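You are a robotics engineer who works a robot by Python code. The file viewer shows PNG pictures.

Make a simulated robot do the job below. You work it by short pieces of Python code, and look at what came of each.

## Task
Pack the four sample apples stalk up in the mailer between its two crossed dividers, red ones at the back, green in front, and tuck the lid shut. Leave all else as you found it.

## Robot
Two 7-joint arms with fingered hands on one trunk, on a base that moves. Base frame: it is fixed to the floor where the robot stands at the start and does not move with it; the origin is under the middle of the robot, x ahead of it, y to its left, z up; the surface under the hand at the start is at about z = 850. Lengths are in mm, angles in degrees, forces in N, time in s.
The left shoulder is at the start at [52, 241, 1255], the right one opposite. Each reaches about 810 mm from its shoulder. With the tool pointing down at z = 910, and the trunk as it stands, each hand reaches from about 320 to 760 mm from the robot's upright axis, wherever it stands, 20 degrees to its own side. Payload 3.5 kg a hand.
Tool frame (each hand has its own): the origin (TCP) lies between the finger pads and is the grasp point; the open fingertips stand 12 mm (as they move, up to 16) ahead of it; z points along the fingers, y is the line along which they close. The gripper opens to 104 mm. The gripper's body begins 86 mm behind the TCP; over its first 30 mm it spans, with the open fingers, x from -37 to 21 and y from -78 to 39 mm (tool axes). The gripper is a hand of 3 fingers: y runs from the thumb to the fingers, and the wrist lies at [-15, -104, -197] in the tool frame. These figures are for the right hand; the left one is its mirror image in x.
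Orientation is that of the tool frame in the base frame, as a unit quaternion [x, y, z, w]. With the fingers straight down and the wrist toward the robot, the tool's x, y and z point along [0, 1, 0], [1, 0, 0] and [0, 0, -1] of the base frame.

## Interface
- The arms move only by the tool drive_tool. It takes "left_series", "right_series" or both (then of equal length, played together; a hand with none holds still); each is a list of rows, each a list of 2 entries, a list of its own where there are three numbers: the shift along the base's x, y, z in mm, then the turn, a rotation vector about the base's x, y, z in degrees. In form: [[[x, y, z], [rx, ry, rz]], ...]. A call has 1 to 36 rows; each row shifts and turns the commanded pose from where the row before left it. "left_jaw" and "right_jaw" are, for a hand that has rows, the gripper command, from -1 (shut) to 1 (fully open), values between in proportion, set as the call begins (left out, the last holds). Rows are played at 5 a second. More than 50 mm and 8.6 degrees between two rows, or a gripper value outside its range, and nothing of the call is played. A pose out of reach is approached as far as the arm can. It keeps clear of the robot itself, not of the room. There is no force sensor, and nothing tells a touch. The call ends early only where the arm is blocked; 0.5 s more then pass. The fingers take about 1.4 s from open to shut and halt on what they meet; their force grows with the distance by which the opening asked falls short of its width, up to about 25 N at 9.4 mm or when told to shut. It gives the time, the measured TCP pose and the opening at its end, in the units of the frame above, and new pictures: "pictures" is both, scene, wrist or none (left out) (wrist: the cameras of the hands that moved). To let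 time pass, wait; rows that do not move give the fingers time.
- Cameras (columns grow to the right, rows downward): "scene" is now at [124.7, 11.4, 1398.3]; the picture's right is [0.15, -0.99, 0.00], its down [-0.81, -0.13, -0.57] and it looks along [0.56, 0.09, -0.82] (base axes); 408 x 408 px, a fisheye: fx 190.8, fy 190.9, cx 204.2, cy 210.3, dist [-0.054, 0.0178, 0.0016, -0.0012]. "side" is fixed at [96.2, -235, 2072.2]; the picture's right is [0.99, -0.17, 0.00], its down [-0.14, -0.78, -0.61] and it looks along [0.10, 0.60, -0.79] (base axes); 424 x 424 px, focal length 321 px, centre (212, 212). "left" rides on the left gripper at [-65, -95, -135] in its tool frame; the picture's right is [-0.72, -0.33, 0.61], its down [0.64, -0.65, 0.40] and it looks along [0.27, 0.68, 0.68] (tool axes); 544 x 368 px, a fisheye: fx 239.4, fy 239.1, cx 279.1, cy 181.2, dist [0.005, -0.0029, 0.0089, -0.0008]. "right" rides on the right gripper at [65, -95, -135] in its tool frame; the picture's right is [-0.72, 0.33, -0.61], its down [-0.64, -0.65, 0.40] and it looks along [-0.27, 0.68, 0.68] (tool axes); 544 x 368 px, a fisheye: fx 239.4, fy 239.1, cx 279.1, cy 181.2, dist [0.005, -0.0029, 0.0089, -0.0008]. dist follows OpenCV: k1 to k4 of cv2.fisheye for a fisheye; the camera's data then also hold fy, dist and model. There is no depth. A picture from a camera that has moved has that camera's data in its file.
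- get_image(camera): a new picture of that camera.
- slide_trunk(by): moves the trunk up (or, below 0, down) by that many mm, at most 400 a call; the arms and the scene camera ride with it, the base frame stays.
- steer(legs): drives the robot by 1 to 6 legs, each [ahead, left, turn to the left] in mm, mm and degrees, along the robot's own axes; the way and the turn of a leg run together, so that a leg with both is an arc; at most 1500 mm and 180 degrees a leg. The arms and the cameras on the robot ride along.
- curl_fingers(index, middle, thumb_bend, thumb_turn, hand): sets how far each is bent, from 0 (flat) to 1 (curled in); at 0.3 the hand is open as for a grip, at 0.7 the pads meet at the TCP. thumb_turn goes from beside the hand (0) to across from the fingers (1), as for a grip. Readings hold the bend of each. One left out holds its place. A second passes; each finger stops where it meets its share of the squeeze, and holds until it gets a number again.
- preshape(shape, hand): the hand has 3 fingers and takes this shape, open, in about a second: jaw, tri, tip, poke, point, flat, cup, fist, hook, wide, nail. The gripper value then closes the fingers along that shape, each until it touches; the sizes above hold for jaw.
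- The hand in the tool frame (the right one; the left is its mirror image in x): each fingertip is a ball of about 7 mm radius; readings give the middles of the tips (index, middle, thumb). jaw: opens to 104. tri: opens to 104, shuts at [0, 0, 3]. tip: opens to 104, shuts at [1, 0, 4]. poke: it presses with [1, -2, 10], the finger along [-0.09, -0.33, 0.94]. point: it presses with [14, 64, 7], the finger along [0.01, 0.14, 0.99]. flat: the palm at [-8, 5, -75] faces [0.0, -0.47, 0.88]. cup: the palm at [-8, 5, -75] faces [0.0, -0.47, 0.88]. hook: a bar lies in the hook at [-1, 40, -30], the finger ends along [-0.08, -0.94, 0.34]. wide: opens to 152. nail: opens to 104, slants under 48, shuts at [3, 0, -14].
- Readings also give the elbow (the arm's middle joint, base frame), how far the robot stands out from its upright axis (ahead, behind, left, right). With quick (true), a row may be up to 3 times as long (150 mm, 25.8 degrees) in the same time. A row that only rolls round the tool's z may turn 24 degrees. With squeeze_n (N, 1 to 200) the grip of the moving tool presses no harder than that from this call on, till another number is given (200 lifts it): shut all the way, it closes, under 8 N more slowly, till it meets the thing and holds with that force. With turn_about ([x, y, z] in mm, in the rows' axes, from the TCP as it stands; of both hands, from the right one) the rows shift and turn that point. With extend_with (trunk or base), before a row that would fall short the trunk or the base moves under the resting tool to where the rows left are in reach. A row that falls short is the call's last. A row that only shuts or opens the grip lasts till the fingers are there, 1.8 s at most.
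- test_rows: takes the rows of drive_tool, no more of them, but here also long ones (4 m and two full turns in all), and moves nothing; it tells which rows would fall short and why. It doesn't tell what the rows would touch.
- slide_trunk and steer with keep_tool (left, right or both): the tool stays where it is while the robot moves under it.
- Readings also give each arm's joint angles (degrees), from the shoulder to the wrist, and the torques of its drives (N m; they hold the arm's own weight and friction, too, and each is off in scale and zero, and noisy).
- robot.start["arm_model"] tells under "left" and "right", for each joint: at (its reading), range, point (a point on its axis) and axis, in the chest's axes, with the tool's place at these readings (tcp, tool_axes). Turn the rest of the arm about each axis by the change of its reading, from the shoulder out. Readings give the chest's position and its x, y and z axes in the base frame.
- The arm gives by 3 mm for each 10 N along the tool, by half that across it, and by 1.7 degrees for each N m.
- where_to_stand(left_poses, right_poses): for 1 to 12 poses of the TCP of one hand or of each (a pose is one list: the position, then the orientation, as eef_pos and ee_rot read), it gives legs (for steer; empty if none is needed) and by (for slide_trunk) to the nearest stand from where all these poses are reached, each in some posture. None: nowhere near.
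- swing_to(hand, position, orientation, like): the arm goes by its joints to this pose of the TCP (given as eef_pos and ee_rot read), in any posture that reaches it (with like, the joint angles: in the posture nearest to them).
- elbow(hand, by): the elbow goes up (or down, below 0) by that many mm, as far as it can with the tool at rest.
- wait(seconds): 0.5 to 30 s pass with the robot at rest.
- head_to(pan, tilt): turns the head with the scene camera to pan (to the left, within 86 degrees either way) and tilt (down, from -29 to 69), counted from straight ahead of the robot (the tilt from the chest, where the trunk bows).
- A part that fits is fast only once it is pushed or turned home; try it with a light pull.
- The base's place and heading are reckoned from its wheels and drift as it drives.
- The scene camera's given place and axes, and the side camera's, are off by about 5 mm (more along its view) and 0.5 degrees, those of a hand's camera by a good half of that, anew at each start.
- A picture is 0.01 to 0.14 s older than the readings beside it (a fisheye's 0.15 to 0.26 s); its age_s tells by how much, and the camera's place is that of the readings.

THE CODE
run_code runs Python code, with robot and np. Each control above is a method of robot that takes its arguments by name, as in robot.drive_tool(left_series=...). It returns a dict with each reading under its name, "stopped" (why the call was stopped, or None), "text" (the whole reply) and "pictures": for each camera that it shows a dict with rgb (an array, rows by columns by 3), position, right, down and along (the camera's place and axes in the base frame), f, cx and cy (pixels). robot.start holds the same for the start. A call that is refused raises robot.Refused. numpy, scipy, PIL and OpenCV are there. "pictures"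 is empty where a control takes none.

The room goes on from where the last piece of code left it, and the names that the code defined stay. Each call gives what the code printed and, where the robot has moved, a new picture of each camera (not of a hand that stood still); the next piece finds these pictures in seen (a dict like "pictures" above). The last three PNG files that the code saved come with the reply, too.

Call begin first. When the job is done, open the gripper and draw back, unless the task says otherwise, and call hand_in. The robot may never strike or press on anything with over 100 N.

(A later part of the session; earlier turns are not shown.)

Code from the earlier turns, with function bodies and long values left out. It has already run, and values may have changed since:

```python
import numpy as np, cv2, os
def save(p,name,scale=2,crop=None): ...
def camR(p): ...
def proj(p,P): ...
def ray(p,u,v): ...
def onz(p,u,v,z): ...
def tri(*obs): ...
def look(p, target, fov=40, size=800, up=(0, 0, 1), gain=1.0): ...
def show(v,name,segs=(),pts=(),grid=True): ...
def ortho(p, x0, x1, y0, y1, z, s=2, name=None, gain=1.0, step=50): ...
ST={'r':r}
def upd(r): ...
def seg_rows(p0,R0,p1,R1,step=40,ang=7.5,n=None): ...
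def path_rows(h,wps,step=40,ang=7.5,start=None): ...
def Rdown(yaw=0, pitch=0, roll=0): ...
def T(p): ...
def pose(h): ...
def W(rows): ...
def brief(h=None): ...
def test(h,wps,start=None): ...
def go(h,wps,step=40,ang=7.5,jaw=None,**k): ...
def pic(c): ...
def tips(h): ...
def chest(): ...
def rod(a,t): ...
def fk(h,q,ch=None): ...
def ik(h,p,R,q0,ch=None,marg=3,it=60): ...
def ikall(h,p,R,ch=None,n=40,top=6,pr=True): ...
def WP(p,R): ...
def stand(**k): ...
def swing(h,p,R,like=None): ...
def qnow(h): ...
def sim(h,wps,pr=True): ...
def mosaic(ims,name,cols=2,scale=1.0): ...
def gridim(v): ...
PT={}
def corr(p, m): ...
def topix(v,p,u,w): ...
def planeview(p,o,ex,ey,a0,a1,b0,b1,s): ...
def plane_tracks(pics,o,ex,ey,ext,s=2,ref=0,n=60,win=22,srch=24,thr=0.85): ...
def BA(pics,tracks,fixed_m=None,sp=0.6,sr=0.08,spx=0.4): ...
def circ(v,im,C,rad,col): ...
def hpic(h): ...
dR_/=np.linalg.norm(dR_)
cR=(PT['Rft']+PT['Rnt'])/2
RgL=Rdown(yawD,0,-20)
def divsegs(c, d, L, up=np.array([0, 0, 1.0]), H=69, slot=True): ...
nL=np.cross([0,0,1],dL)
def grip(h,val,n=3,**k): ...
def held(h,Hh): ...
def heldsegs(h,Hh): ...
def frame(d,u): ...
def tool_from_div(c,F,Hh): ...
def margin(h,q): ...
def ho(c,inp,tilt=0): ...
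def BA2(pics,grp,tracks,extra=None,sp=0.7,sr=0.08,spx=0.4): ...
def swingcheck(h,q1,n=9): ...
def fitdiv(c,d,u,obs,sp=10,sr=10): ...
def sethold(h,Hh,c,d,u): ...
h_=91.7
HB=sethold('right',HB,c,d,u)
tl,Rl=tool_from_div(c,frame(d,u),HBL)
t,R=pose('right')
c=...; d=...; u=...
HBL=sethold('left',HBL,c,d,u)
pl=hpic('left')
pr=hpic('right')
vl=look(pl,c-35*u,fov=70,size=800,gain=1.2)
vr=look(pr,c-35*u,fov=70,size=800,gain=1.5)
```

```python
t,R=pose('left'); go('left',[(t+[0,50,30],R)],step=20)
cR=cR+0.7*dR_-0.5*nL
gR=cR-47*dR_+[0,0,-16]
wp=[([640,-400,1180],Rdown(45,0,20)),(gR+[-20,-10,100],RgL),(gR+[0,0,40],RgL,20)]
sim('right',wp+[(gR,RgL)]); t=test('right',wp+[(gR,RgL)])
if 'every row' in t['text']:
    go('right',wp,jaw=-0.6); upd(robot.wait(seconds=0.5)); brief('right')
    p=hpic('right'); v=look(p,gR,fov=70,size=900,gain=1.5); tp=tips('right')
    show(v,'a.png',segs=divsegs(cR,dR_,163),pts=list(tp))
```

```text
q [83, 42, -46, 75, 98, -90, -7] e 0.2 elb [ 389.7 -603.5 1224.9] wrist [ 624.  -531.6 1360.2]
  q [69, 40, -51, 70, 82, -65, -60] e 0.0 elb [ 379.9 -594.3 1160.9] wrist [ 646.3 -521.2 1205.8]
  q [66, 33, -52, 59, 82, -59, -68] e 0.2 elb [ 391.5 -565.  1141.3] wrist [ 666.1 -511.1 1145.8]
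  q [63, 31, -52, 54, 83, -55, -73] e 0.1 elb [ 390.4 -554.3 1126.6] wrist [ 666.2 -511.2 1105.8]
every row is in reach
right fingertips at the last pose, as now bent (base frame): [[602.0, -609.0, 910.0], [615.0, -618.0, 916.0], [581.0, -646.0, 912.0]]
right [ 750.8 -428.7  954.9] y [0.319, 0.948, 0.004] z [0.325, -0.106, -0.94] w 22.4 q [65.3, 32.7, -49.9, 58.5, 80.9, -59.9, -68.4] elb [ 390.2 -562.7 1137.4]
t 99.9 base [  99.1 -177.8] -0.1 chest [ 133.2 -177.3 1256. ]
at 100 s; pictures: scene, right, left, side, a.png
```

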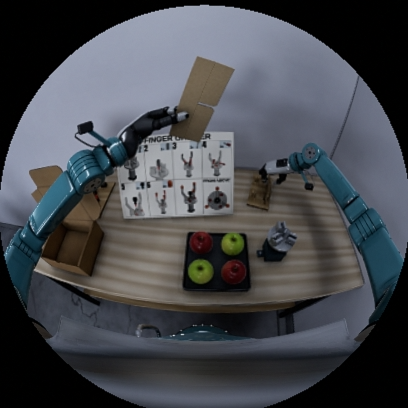

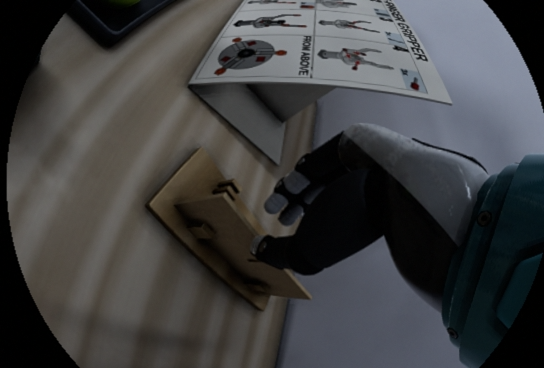

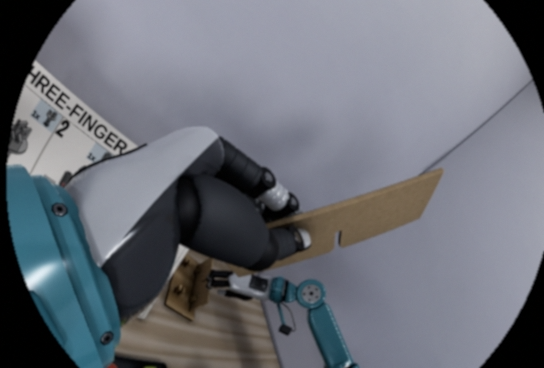

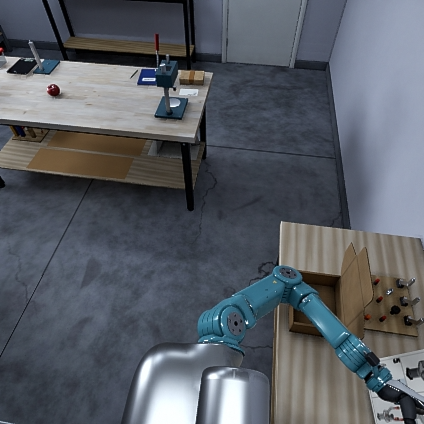

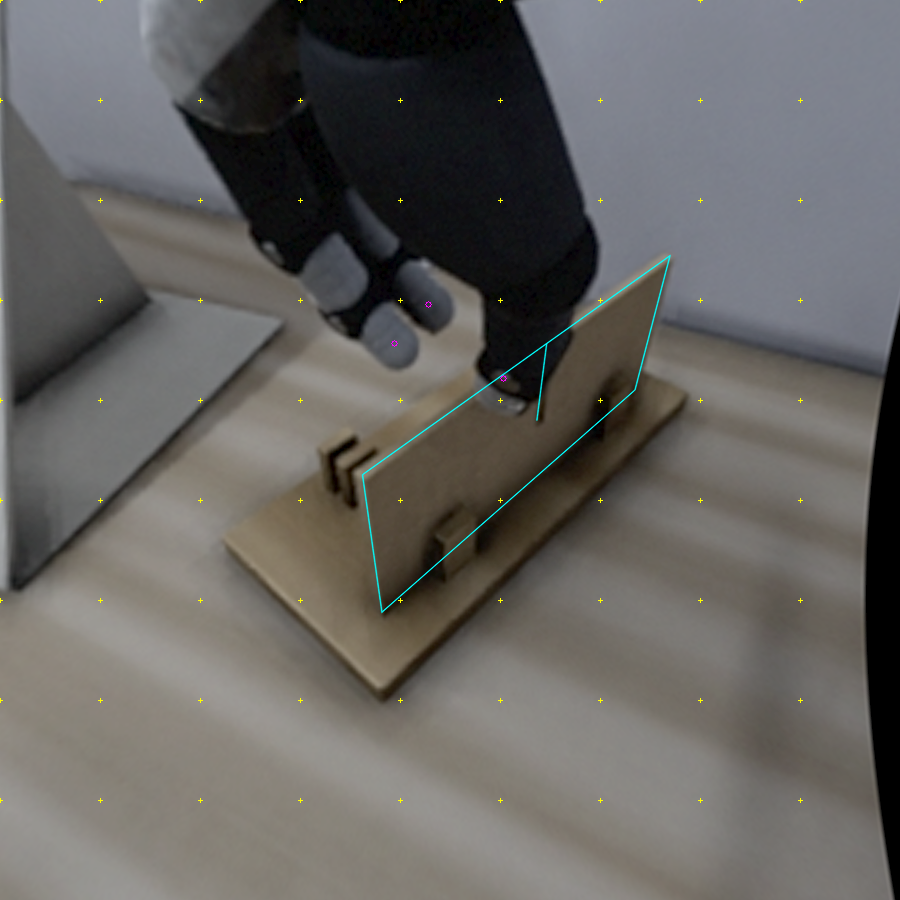

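```python
go('right',[(gR,RgL)],step=10); grip('right',-1,squeeze_n=15); brief('right'); print(ST['r']['right_fingertips'])
t0,R0=pose('right')
HA=sethold('right',{'L':163.4},cR,dR_,np.array([0,0,1.]))
go('right',[(t0+[0,0,12],R0,4),(t0+[0,0,45],R0,8)]); upd(robot.wait(seconds=0.5)); brief('right'); print(ST['r']['right_fingertips'])
p=hpic('right'); v=look(p,gR+[0,0,20],fov=70,size=700,gain=1.5); show(v,'b.png',segs=heldsegs('right',HA))
```

```text
err [-2.2 -0.7 -0.1]
right [ 748.3 -429.6  915.6] y [0.315, 0.949, 0.003] z [0.325, -0.105, -0.94] w 0.0 q [62.2, 30.7, -49.4, 54.3, 81.2, -56.5, -73.0] elb [ 387.4 -552.8 1122.7]
t 103.1 base [  99.  -177.9] -0.1 chest [ 133.2 -177.2 1256. ]
[[6.3, 4.8, 4.1], [-11.5, 4.7, 3.7], [-0.2, -10.5, 1.4]]
right [ 748.9 -430.2  960.8] y [0.32, 0.948, 0.003] z [0.323, -0.106, -0.94] w 0.0 q [66.2, 33.5, -51.2, 59.4, 81.8, -59.9, -67.5] elb [ 393.7 -565.1 1140.8]
t 105.6 base [  99.  -177.9] -0.1 chest [ 132.3 -177.7 1257.2]
[[6.3, 4.8, 4.1], [-11.5, 4.7, 3.7], [-0.2, -10.5, 1.4]]
at 106 s; pictures: scene, right, side, b.png
```

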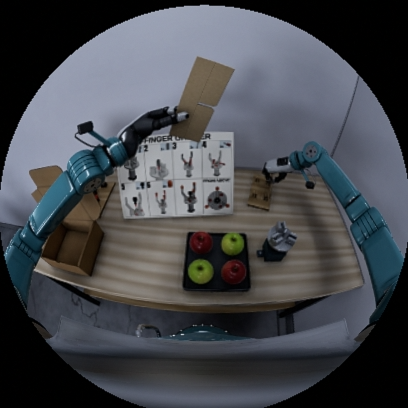

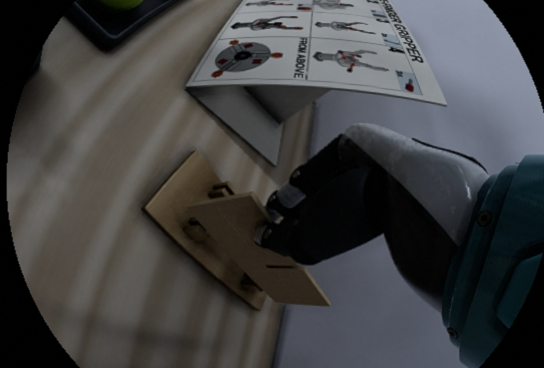

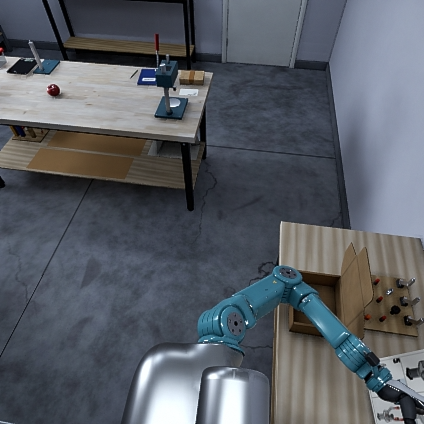

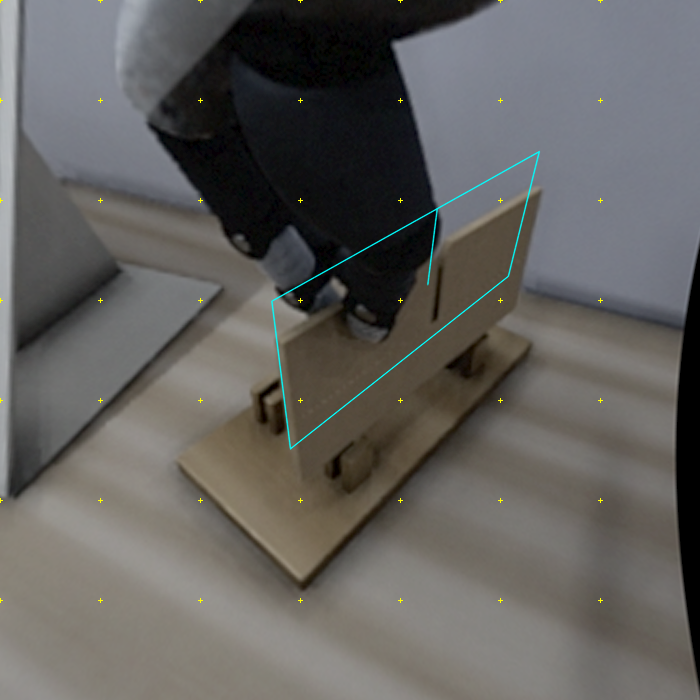

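```python
ha=81.7
v2=look(p,gR+[10,0,10],fov=50,size=1000,gain=1.7); show(v2,'a.png',pts=list(tips('right')),segs=[(cR-[0,0,50]-dR_*80,cR-[0,0,50]+dR_*80)])
c,d,u=fitdiv(*held('right',HA),[(v,(-ha,-2,0),(290,346)),(v,(ha,-2,0),(541,191)),(v,(-ha,-2,-69),(304,482)),(v,(ha,-2,-69),(515,306)),(v,(0,-2,-35),(437,320))],sp=20)
print(c-cR,(c-cR)@dR_,(c-cR)@nL,np.round(frame(d,u),3).tolist())
print([np.round(frame(d,u).T@(t-c),1).tolist() for t in tips('right')])
```

```text
fit [  0.2  -3.3 -16.6  -1.6   1.4  -0.4] res mm [-0.2, -0.1, 0.4, -0.6, 0.6, -0.2, -0.4, 0.5, -0.5, 0.5]
[ 0.8 -4.2 28.5] 2.1254873826601255 -3.7189511423667727 [[0.942, 0.335, 0.026], [-0.336, 0.942, 0.028], [-0.015, -0.035, 0.999]]
[[-54.8, 6.8, -5.6], [-38.3, 6.8, 1.1], [-49.4, -8.5, -1.4]]
at 106 s; pictures: a.png
```

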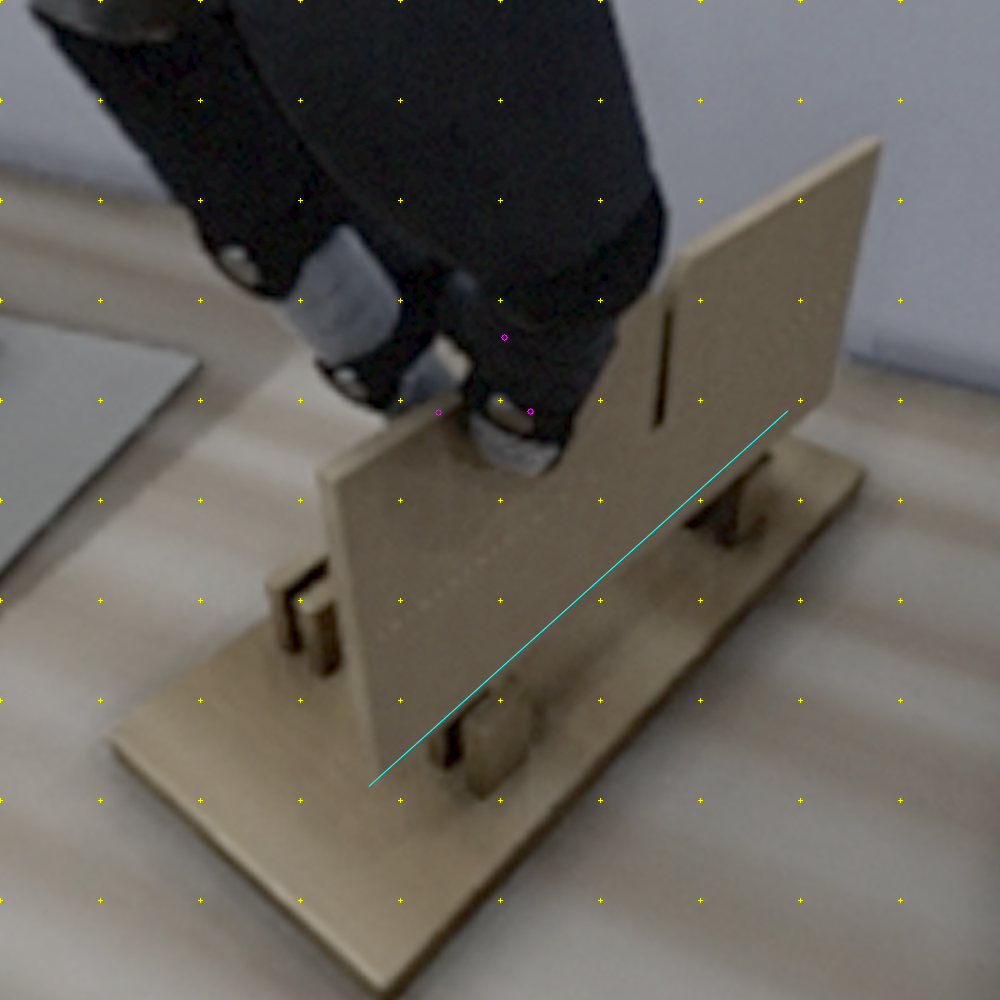

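```python
HA=sethold('right',HA,c,d,u)
print('holder corners now',onz(v2,386,993,858.4),onz(v2,108,737,859.5),'before',PT['Bnr'],PT['Bnl'])
v3=look(p,cR-dR_*45-[0,0,50],fov=25,size=900,gain=1.9)
segs=[(cR-[0,0,50]-dR_*80+s*nL,cR-[0,0,50]+dR_*80+s*nL) for s in (-2,2)]
show(v3,'a.png',segs=segs)
pl=hpic('left'); v4=look(pl,cR-[0,0,20],fov=20,size=800,gain=1.5); show(v4,'b.png',segs=heldsegs('right',HA))
ps=pic('scene'); v5=look(ps,cR-[0,0,20],fov=20,size=800,gain=1.5); show(v5,'c.png')
```

```text
holder corners now [ 692.9 -433.9  858.4] [ 720.1 -349.8  859.5] before [ 694.6 -430.3  858.4] [ 722.6 -347.   859.5]
at 106 s; pictures: a.png, b.png, c.png
```

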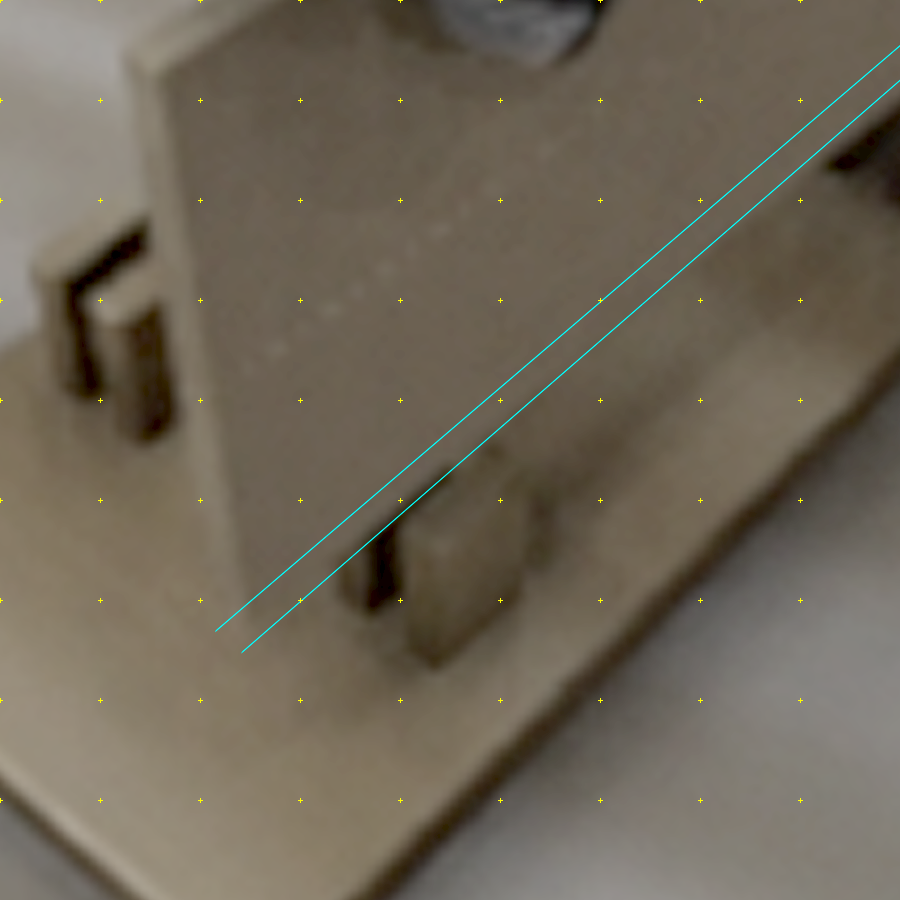

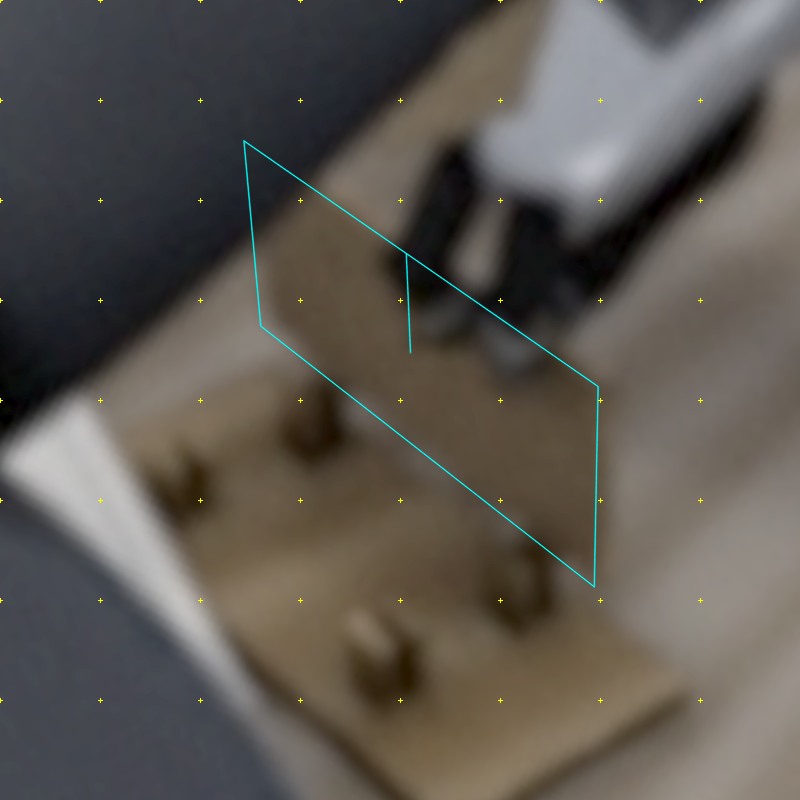

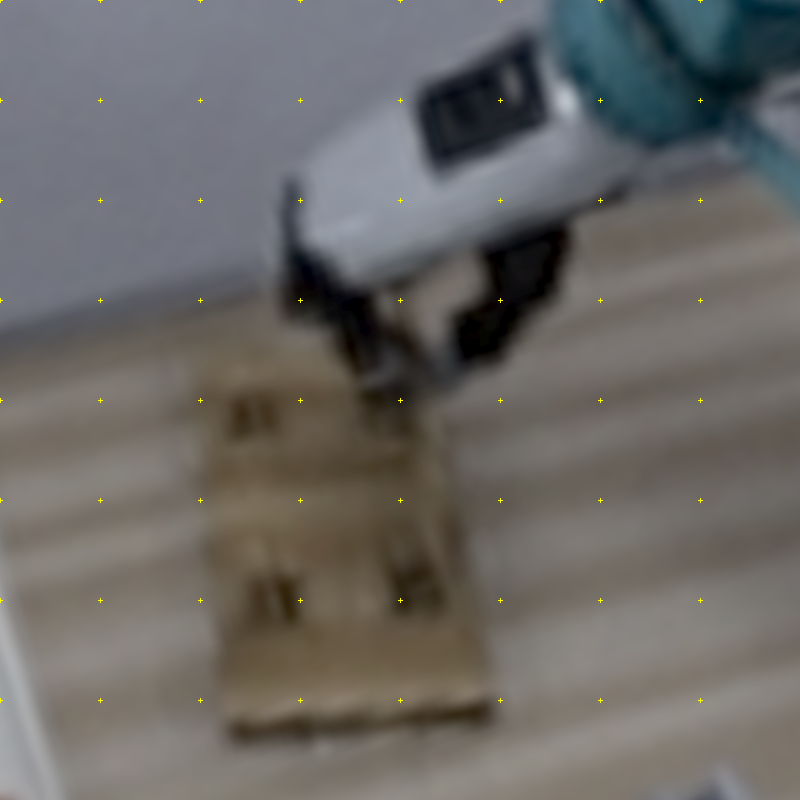

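```python
def rel(h,d,n=1,w=(0,0,0),**k):
    rows=W([[(np.array(d,float)/n).tolist(),(np.array(w,float)/n).tolist()]]*n)
    return upd(robot.drive_tool(**{h+'_series':rows},**k))
gp=onz(v3,388,610,861); print('gap',(gp-cR)@nL,(gp-cR)@dR_)
rel('right',-0.8*nL+[0,0,-7],3); upd(robot.wait(seconds=0.5))
p=hpic('right'); v3=look(p,cR-dR_*20-[0,0,35],fov=50,size=900,gain=1.9); show(v3,'a.png',segs=heldsegs('right',HA))
rel('right',[0,0,-7],4); upd(robot.wait(seconds=0.5))
p=hpic('right'); v3=look(p,cR-dR_*20-[0,0,35],fov=50,size=900,gain=1.9); show(v3,'b.png',segs=heldsegs('right',HA)); brief('right')
```

```text
gap 0.13366745532658686 -56.00522951068515
right [ 749.8 -429.1  953.1] y [0.317, 0.948, 0.007] z [0.331, -0.104, -0.938] w 0.0 q [65.3, 33.1, -50.9, 58.5, 81.8, -58.9, -68.7] elb [ 391.6 -562.  1138.9]
t 108.8 base [  99.  -177.9] -0.1 chest [ 131.7 -175.7 1256.3]
at 109 s; pictures: scene, right, side, a.png, b.png
```

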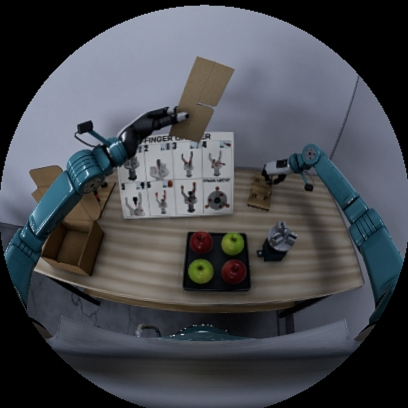

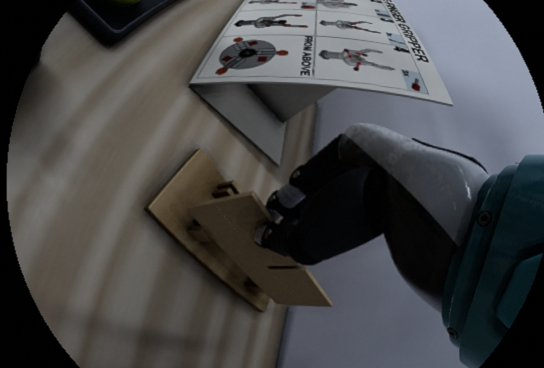

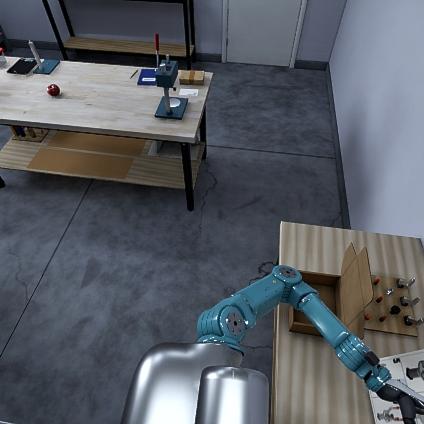

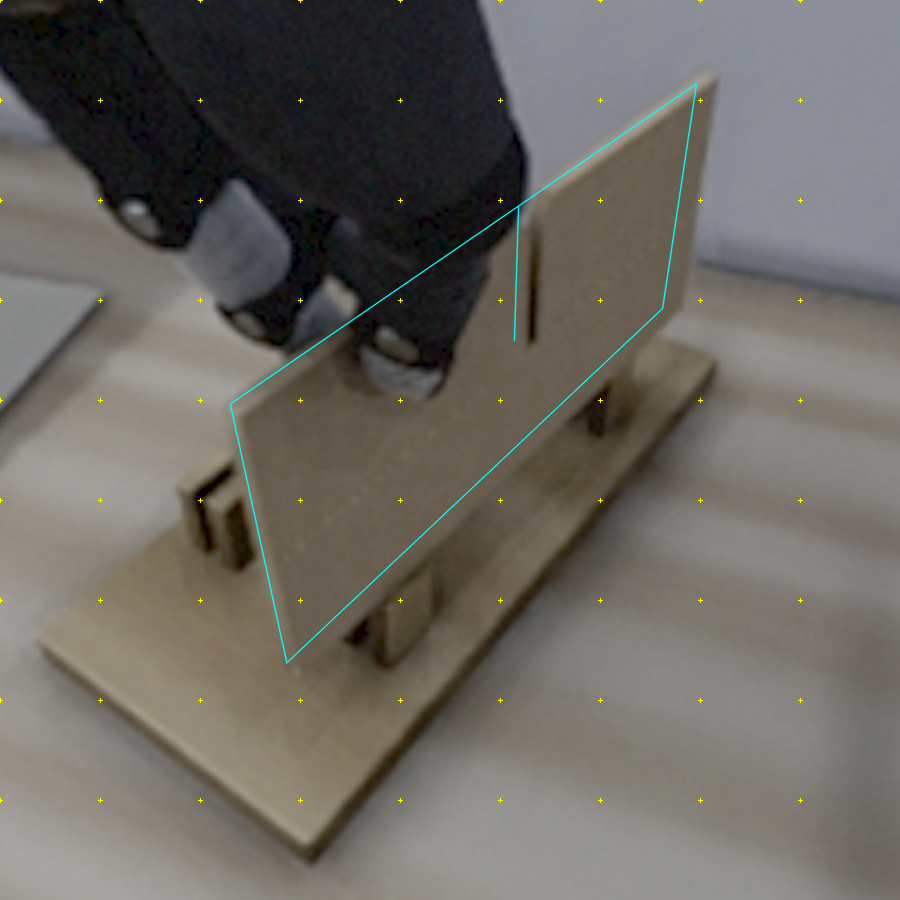

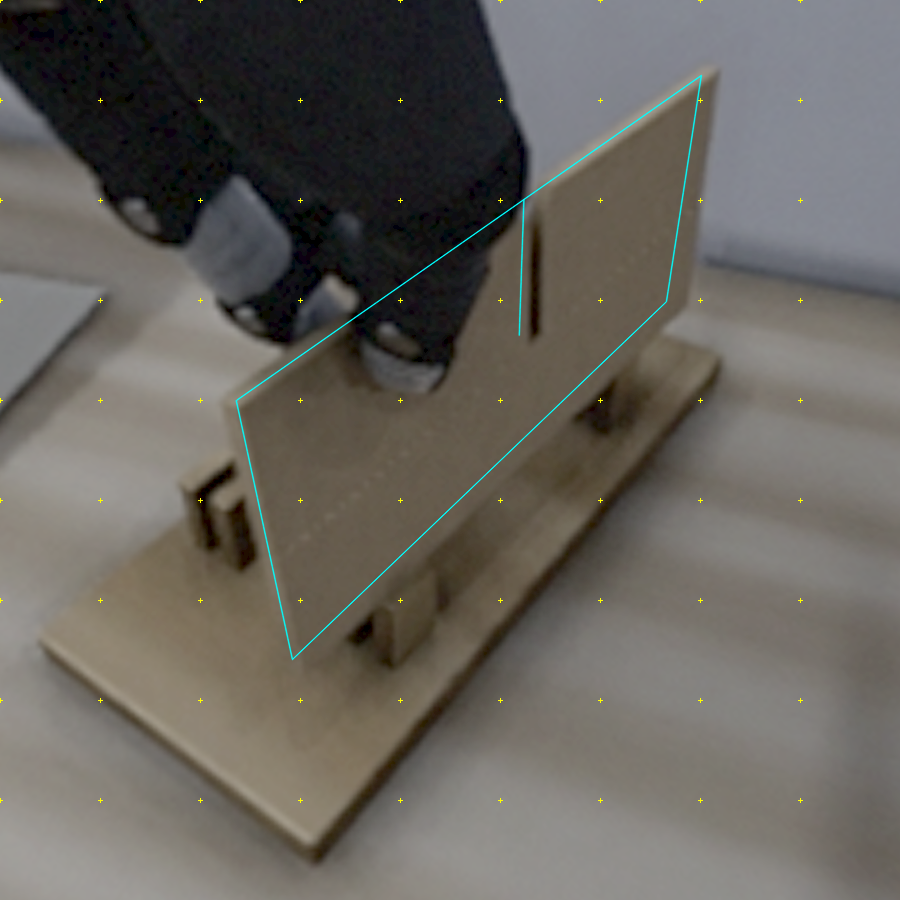

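```python
print('edge on clip top:',[( (onz(v3,*uv,883.5)-cR)@nL).round(1) for uv in ((300,672),(688,303),(372,612))], 'post foot',[((onz(v3,*uv,861)-cR)@nL).round(1) for uv in ((396,668),(380,655),(362,645),(345,633))])
rel('right',[0,0,10],3); rel('right',3.5*nL,2); upd(robot.wait(seconds=0.5)); brief('right')
p=hpic('right'); v3=look(p,cR-dR_*20-[0,0,35],fov=50,size=900,gain=1.9); show(v3,'a.png')
rel('right',[0,0,-9],5); upd(robot.wait(seconds=0.5))
p=hpic('right'); v3=look(p,cR-dR_*20-[0,0,35],fov=50,size=900,gain=1.9); show(v3,'b.png'); brief('right')
```

```text
edge on clip top: [np.float64(-6.5), np.float64(-11.5), np.float64(-8.6)] post foot [np.float64(-11.6), np.float64(-6.4), np.float64(-1.1), np.float64(4.4)]
right [ 750.1 -427.6  957.1] y [0.318, 0.948, 0.004] z [0.325, -0.105, -0.94] w 0.0 q [65.8, 33.0, -51.0, 59.0, 81.4, -59.6, -67.7] elb [ 391.9 -564.  1139.3]
t 111.0 base [  99.  -177.9] -0.1 chest [ 134.2 -177.5 1256. ]
right [ 750.6 -425.3  952.7] y [0.319, 0.948, -0.002] z [0.331, -0.114, -0.937] w 0.0 q [65.4, 32.6, -51.1, 58.7, 80.8, -58.8, -67.9] elb [ 390.9 -561.4 1138.7]
t 112.8 base [  99.  -177.9] -0.1 chest [ 132.4 -175.9 1255.9]
at 113 s; pictures: scene, side, a.png, b.png
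```

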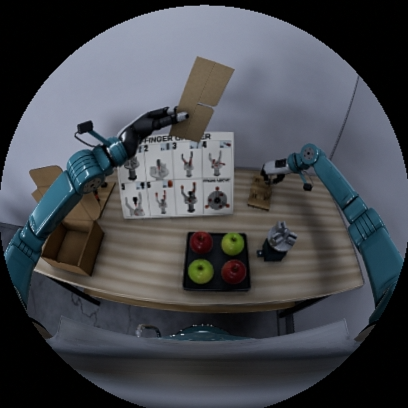

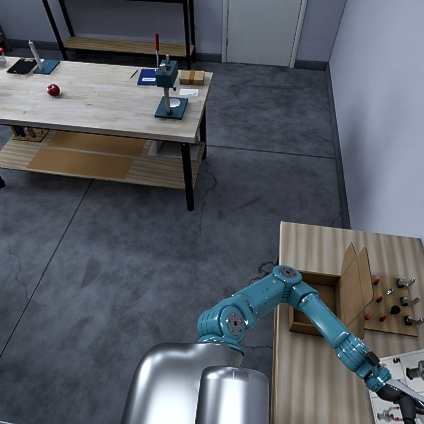

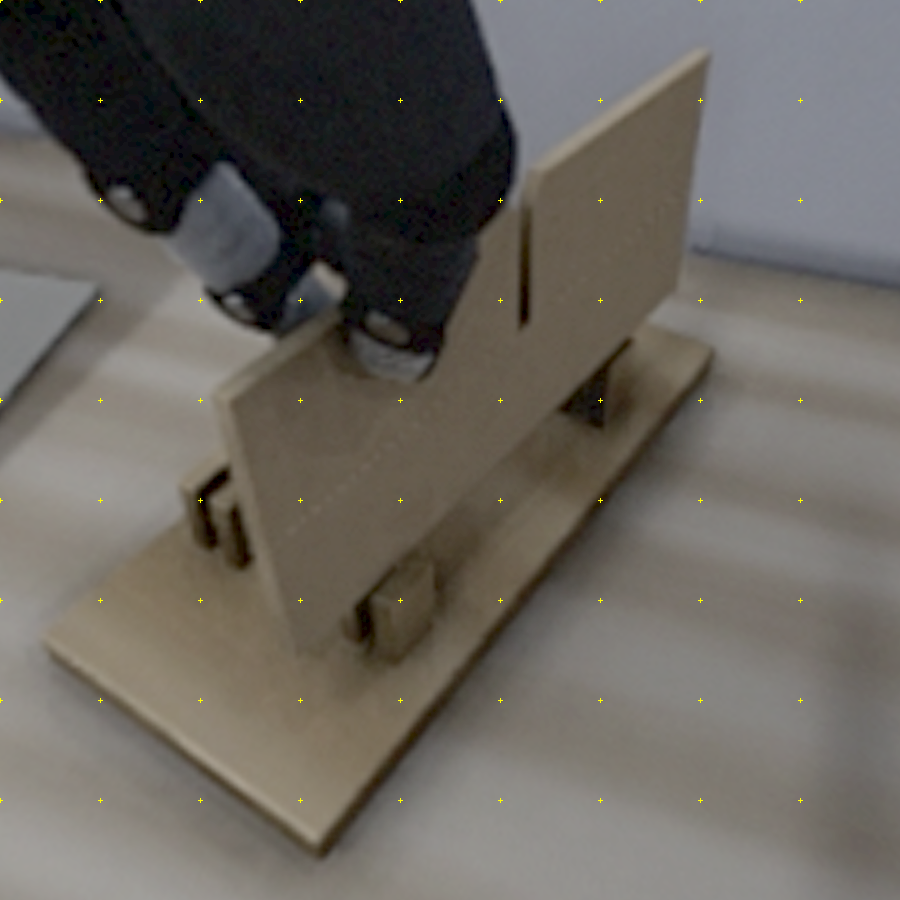

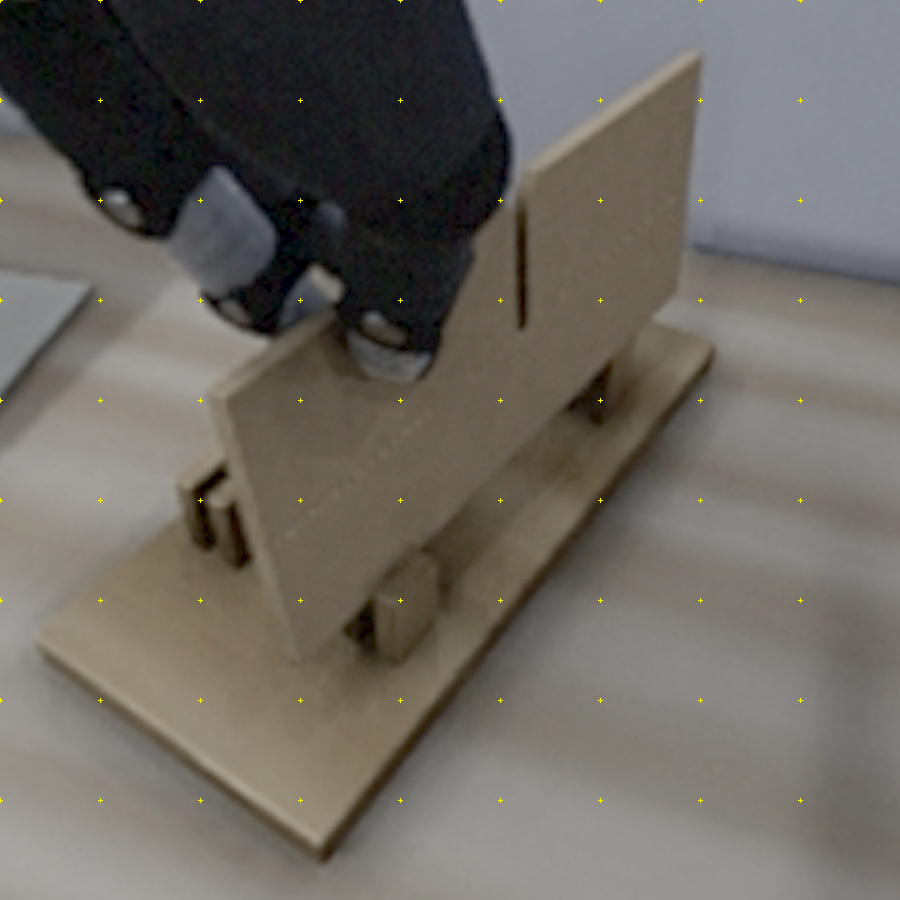

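```python
rel('right',[0,0,9],3); rel('right',-0.7*nL,2,w=(0,0,1.6)); upd(robot.wait(seconds=0.5)); brief('right')
p=hpic('right'); v3=look(p,cR-dR_*20-[0,0,35],fov=50,size=900,gain=1.9); show(v3,'a.png')
rel('right',[0,0,-9],5); upd(robot.wait(seconds=0.5))
p=hpic('right'); v3=look(p,cR-dR_*20-[0,0,35],fov=50,size=900,gain=1.9); show(v3,'b.png'); brief('right')
```

```text
right [ 749.2 -428.2  956.4] y [0.297, 0.955, -0.004] z [0.329, -0.106, -0.939] w 0.0 q [65.8, 32.8, -50.8, 58.5, 81.7, -60.2, -69.4] elb [ 392.6 -562.3 1140.2]
t 115.1 base [  99.  -177.9] -0.1 chest [ 133.9 -178.  1256.5]
right [ 749.7 -426.9  953. ] y [0.298, 0.954, 0.002] z [0.338, -0.104, -0.935] w 0.0 q [65.3, 32.6, -50.6, 58.3, 81.6, -59.6, -69.9] elb [ 390.3 -562.7 1137.7]
t 117.1 base [  99.1 -177.8] -0.1 chest [ 133.2 -177.7 1256.6]
at 117 s; pictures: scene, side, a.png, b.png
```

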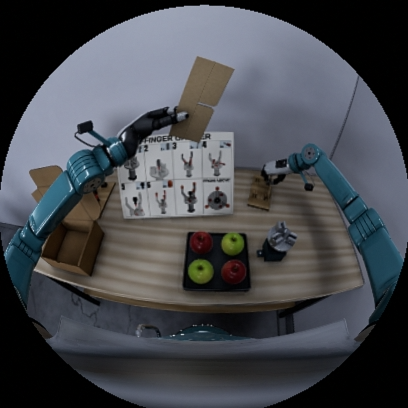

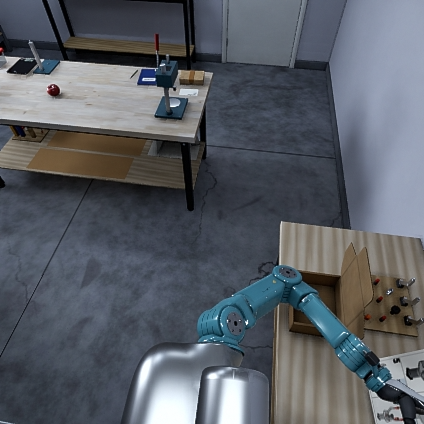

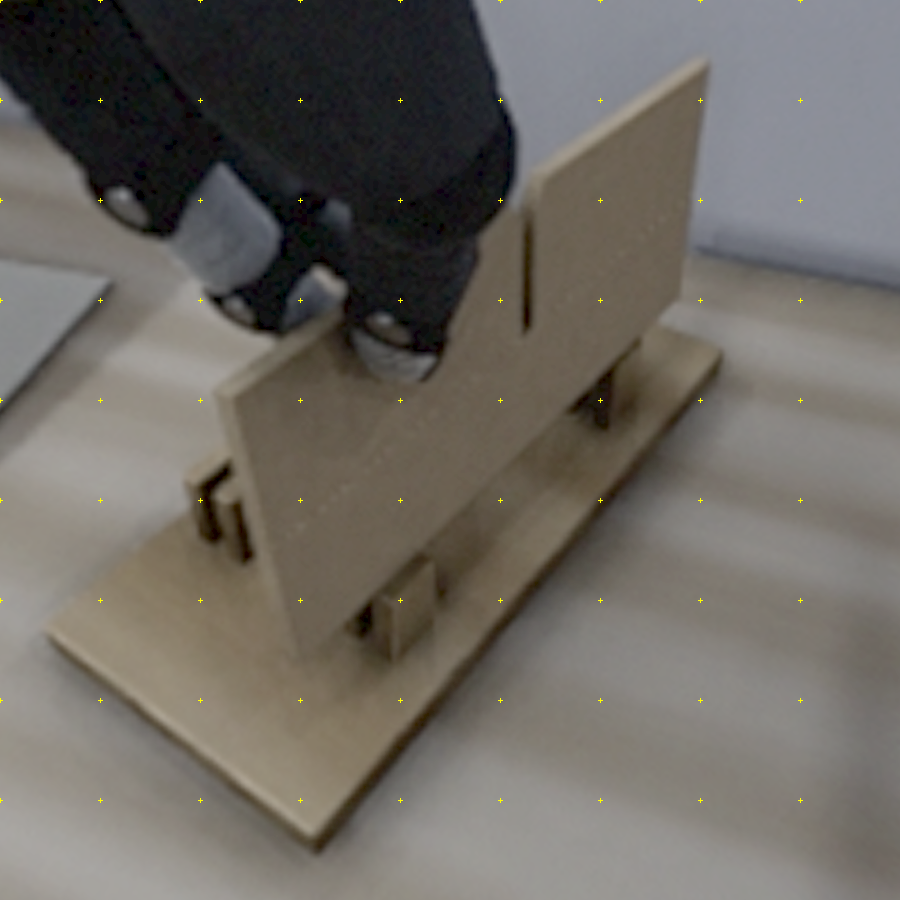

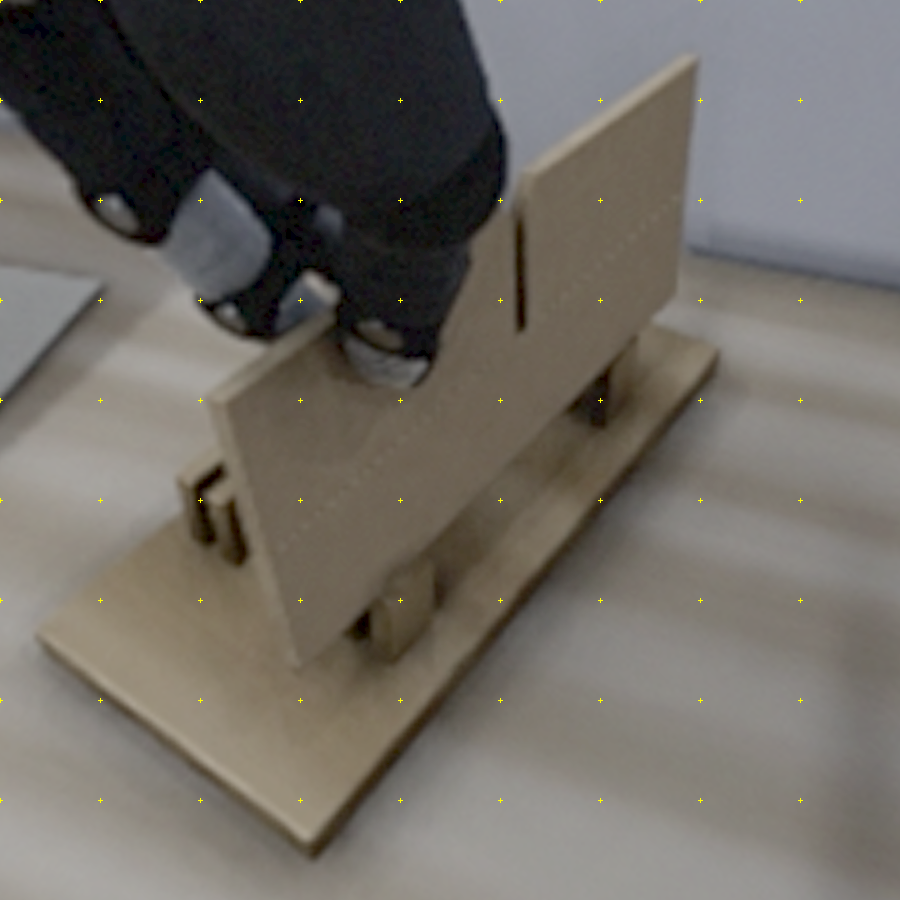

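```python
rel('right',[0,0,2],2)
grip('right',-1,n=5,squeeze_n=2); brief('right'); print(ST['r']['right_fingertips'])
rel('right',[0,0,-6],6); upd(robot.wait(seconds=0.5)); brief('right'); print(ST['r']['right_fingertips'])
p=hpic('right'); v3=look(p,cR-dR_*20-[0,0,35],fov=50,size=900,gain=1.9); show(v3,'b.png')
```

```text
right [ 749.8 -428.3  952.3] y [0.299, 0.954, -0.003] z [0.33, -0.106, -0.938] w 1.8 q [65.5, 32.5, -50.6, 57.9, 81.7, -59.8, -70.1] elb [ 391.4 -559.7 1136. ]
t 119.0 base [  99.1 -177.8] -0.1 chest [ 133.5 -177.9 1256.5]
[[5.3, 5.3, 4.4], [-11.2, 5.0, 4.3], [1.0, -10.7, 3.7]]
right [ 749.5 -429.2  944.4] y [0.299, 0.954, -0.003] z [0.33, -0.106, -0.938] w 1.0 q [64.9, 32.1, -50.6, 57.1, 81.7, -59.3, -70.9] elb [ 391.2 -562.2 1134.6]
t 120.9 base [  99.  -177.9] -0.1 chest [ 133.7 -177.9 1256.5]
[[5.3, 5.3, 4.4], [-10.9, 4.2, 4.3], [0.9, -10.7, 1.6]]
at 121 s; pictures: scene, right, side, b.png
```

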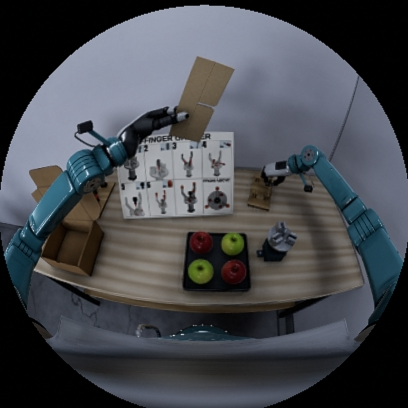

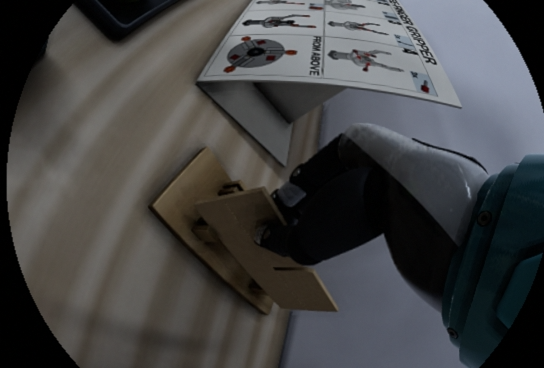

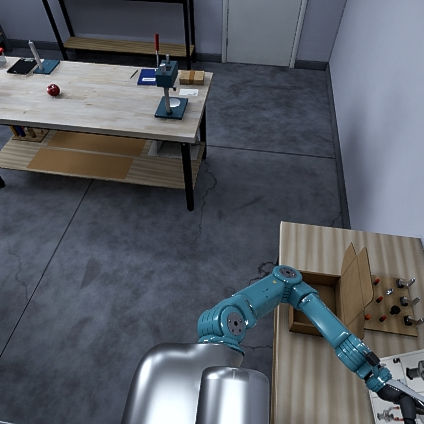

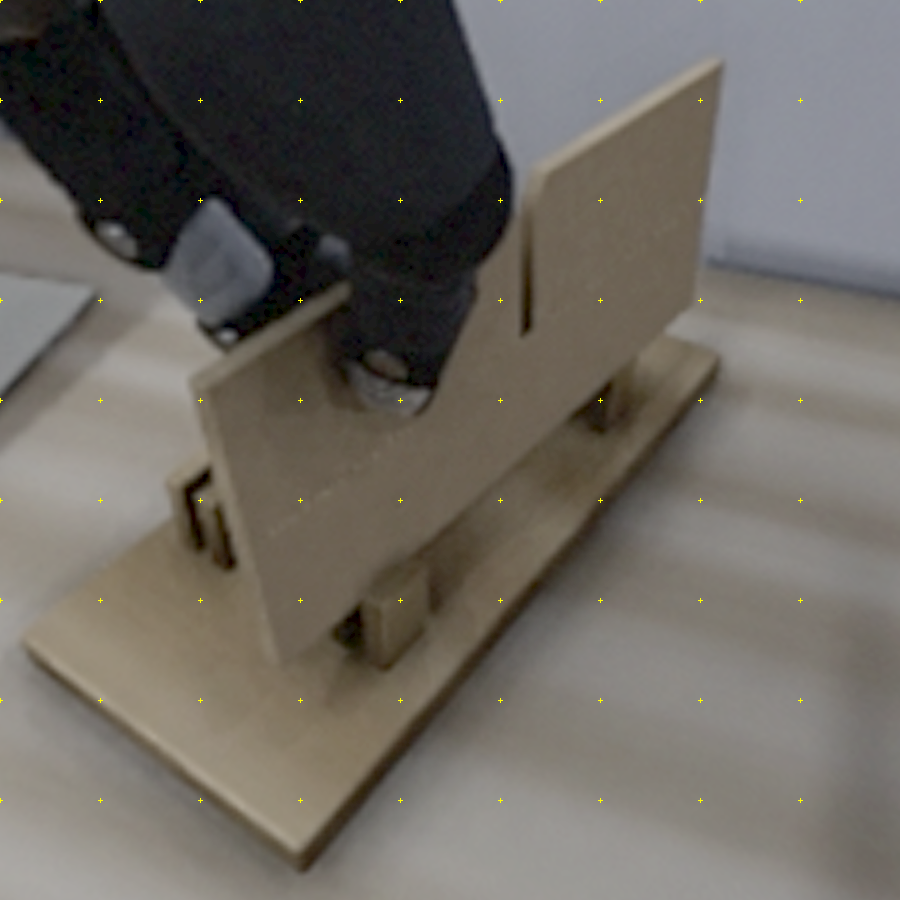

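```python
rel('right',[0,0,-7],6); grip('right',-1,n=6,squeeze_n=18); brief('right'); print(ST['r']['right_fingertips'])
rel('right',[0,0,40],6); upd(robot.wait(seconds=0.5)); brief('right'); print(ST['r']['right_fingertips'])
p=hpic('right'); v3=look(p,cR-dR_*20+[0,0,15],fov=60,size=900,gain=1.9); show(v3,'b.png')
```

```text
right [ 749.6 -428.7  937.5] y [0.297, 0.955, -0.004] z [0.329, -0.106, -0.939] w 0.0 q [64.3, 31.7, -50.5, 56.2, 81.8, -58.6, -71.8] elb [ 391.4 -557.5 1132.1]
t 123.9 base [  99.  -177.9] -0.1 chest [ 133.9 -178.  1256.5]
[[7.4, 1.7, 3.0], [-11.6, 2.1, 2.7], [2.0, -5.6, 1.0]]
right [ 749.  -428.2  976.7] y [0.299, 0.954, -0.003] z [0.328, -0.106, -0.939] w 0.8 q [67.2, 33.2, -50.0, 60.0, 81.0, -62.5, -67.6] elb [ 393.2 -566.1 1145.7]
t 126.1 base [  99.  -177.9] -0.1 chest [ 133.9 -178.  1256.5]
[[7.3, 3.2, 2.6], [-10.4, 3.6, 2.9], [1.5, -6.6, 0.6]]
at 126 s; pictures: scene, right, side, b.png
```

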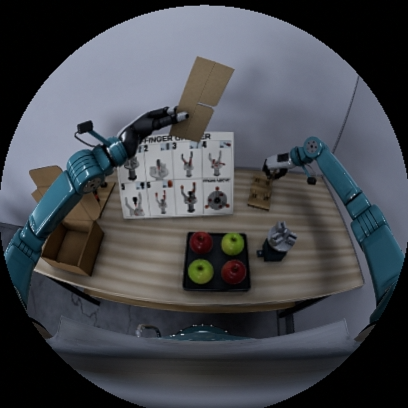

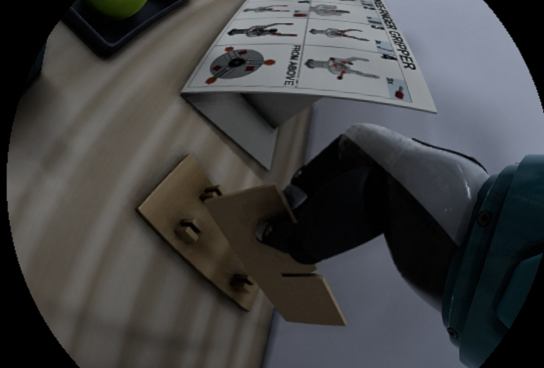

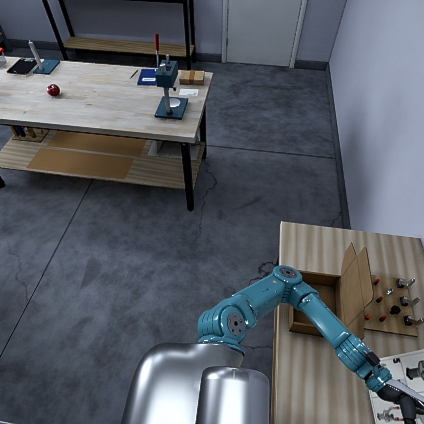

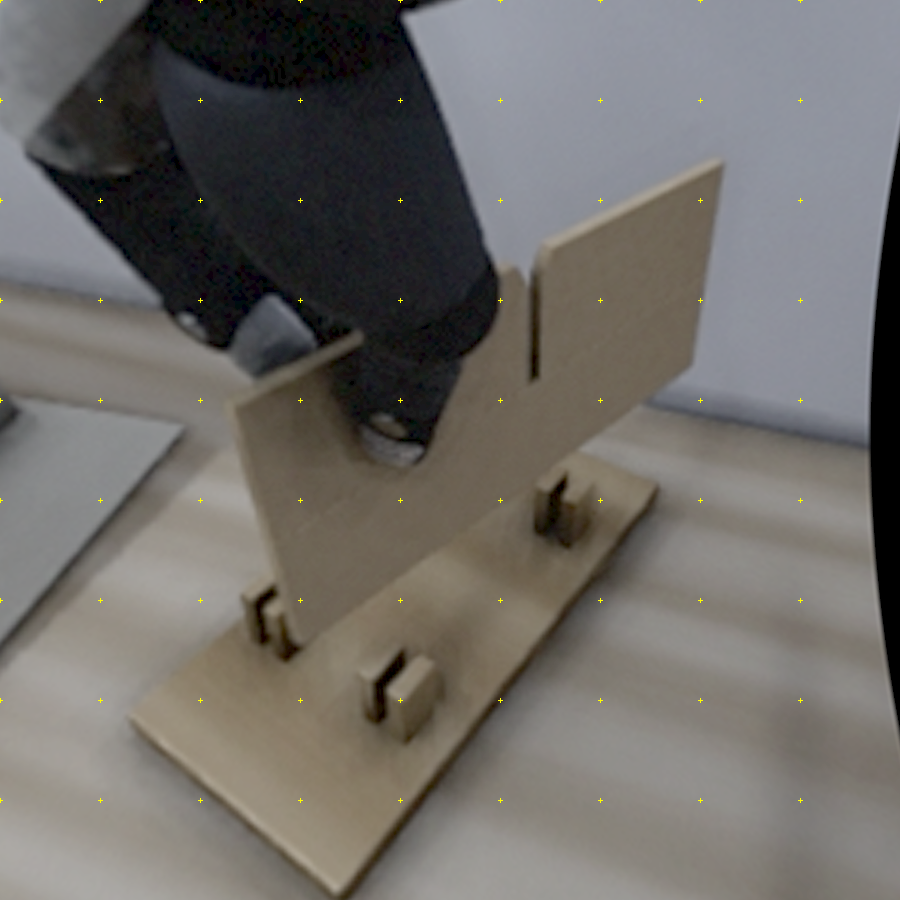

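```python
c,d,u=fitdiv(*held('right',HA),[(v3,(-ha,-2,0),(236,407)),(v3,(ha,-2,0),(724,163)),(v3,(-ha,-2,-69),(303,643)),(v3,(ha,-2,-69),(692,366)),(v3,(0,-2,-35),(534,378))],sp=30)
print([np.round(frame(d,u).T@(t-c),1).tolist() for t in tips('right')])
HA=sethold('right',HA,c,d,u)
grip('right',-1,n=3,squeeze_n=14)
FA=frame([1,0,0],[0,0,1]); FB=frame([0,1,0],[0,0,-1])
tA,RA=tool_from_div(np.array([580,-370,1110.]),FA,HA); tB,RB=tool_from_div(np.array([580,-90,1080.]),FB,HBL)
t,R=pose('right'); wr=[(t+[-20,0,120],R),(tA,RA)]; wl=[(tB,RB)]
sim('right',wr); t1=test('right',wr); sim('left',wl); t2=test('left',wl); print(tA,tB)
```

```text
fit [ -4.4  -7.   21.8  -1.5  -2.  -10.3] res mm [0.1, -0.3, -0.1, -0.0, -0.1, 0.0, 0.0, -0.3, 0.1, 0.7]
[[-56.6, 4.4, -24.0], [-40.1, 7.8, -18.6], [-49.9, -4.5, -20.8]]
  q [77, 38, -48, 72, 82, -74, -55] e 0.3 elb [ 395.  -590.2 1192.9] wrist [ 646.4 -511.2 1287.3]
  q [60, 57, -41, 116, 102, -76, -57] e 0.0 elb [ 311.3 -662.  1168.3] wrist [ 503.8 -489.8 1276.3]
every row is in reach
right fingertips at the last pose, as now bent (base frame): [[398.0, -502.0, 1085.0], [413.0, -505.0, 1091.0], [400.0, -512.0, 1088.0]]
  q [95, 54, -78, 124, 65, -68, 94] e 0.1 elb [ 354.2  290.2 1258. ] wrist [ 473.    41.4 1305.8]
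every row is in reach
left fingertips at the last pose, as now bent (base frame): [[544.0, -231.0, 1136.0], [549.0, -214.0, 1127.0], [533.0, -223.0, 1134.0]]
[ 530.  -367.8 1090.6] [ 582.8  -53.7 1135.7]
at 127 s; pictures: scene, side
```

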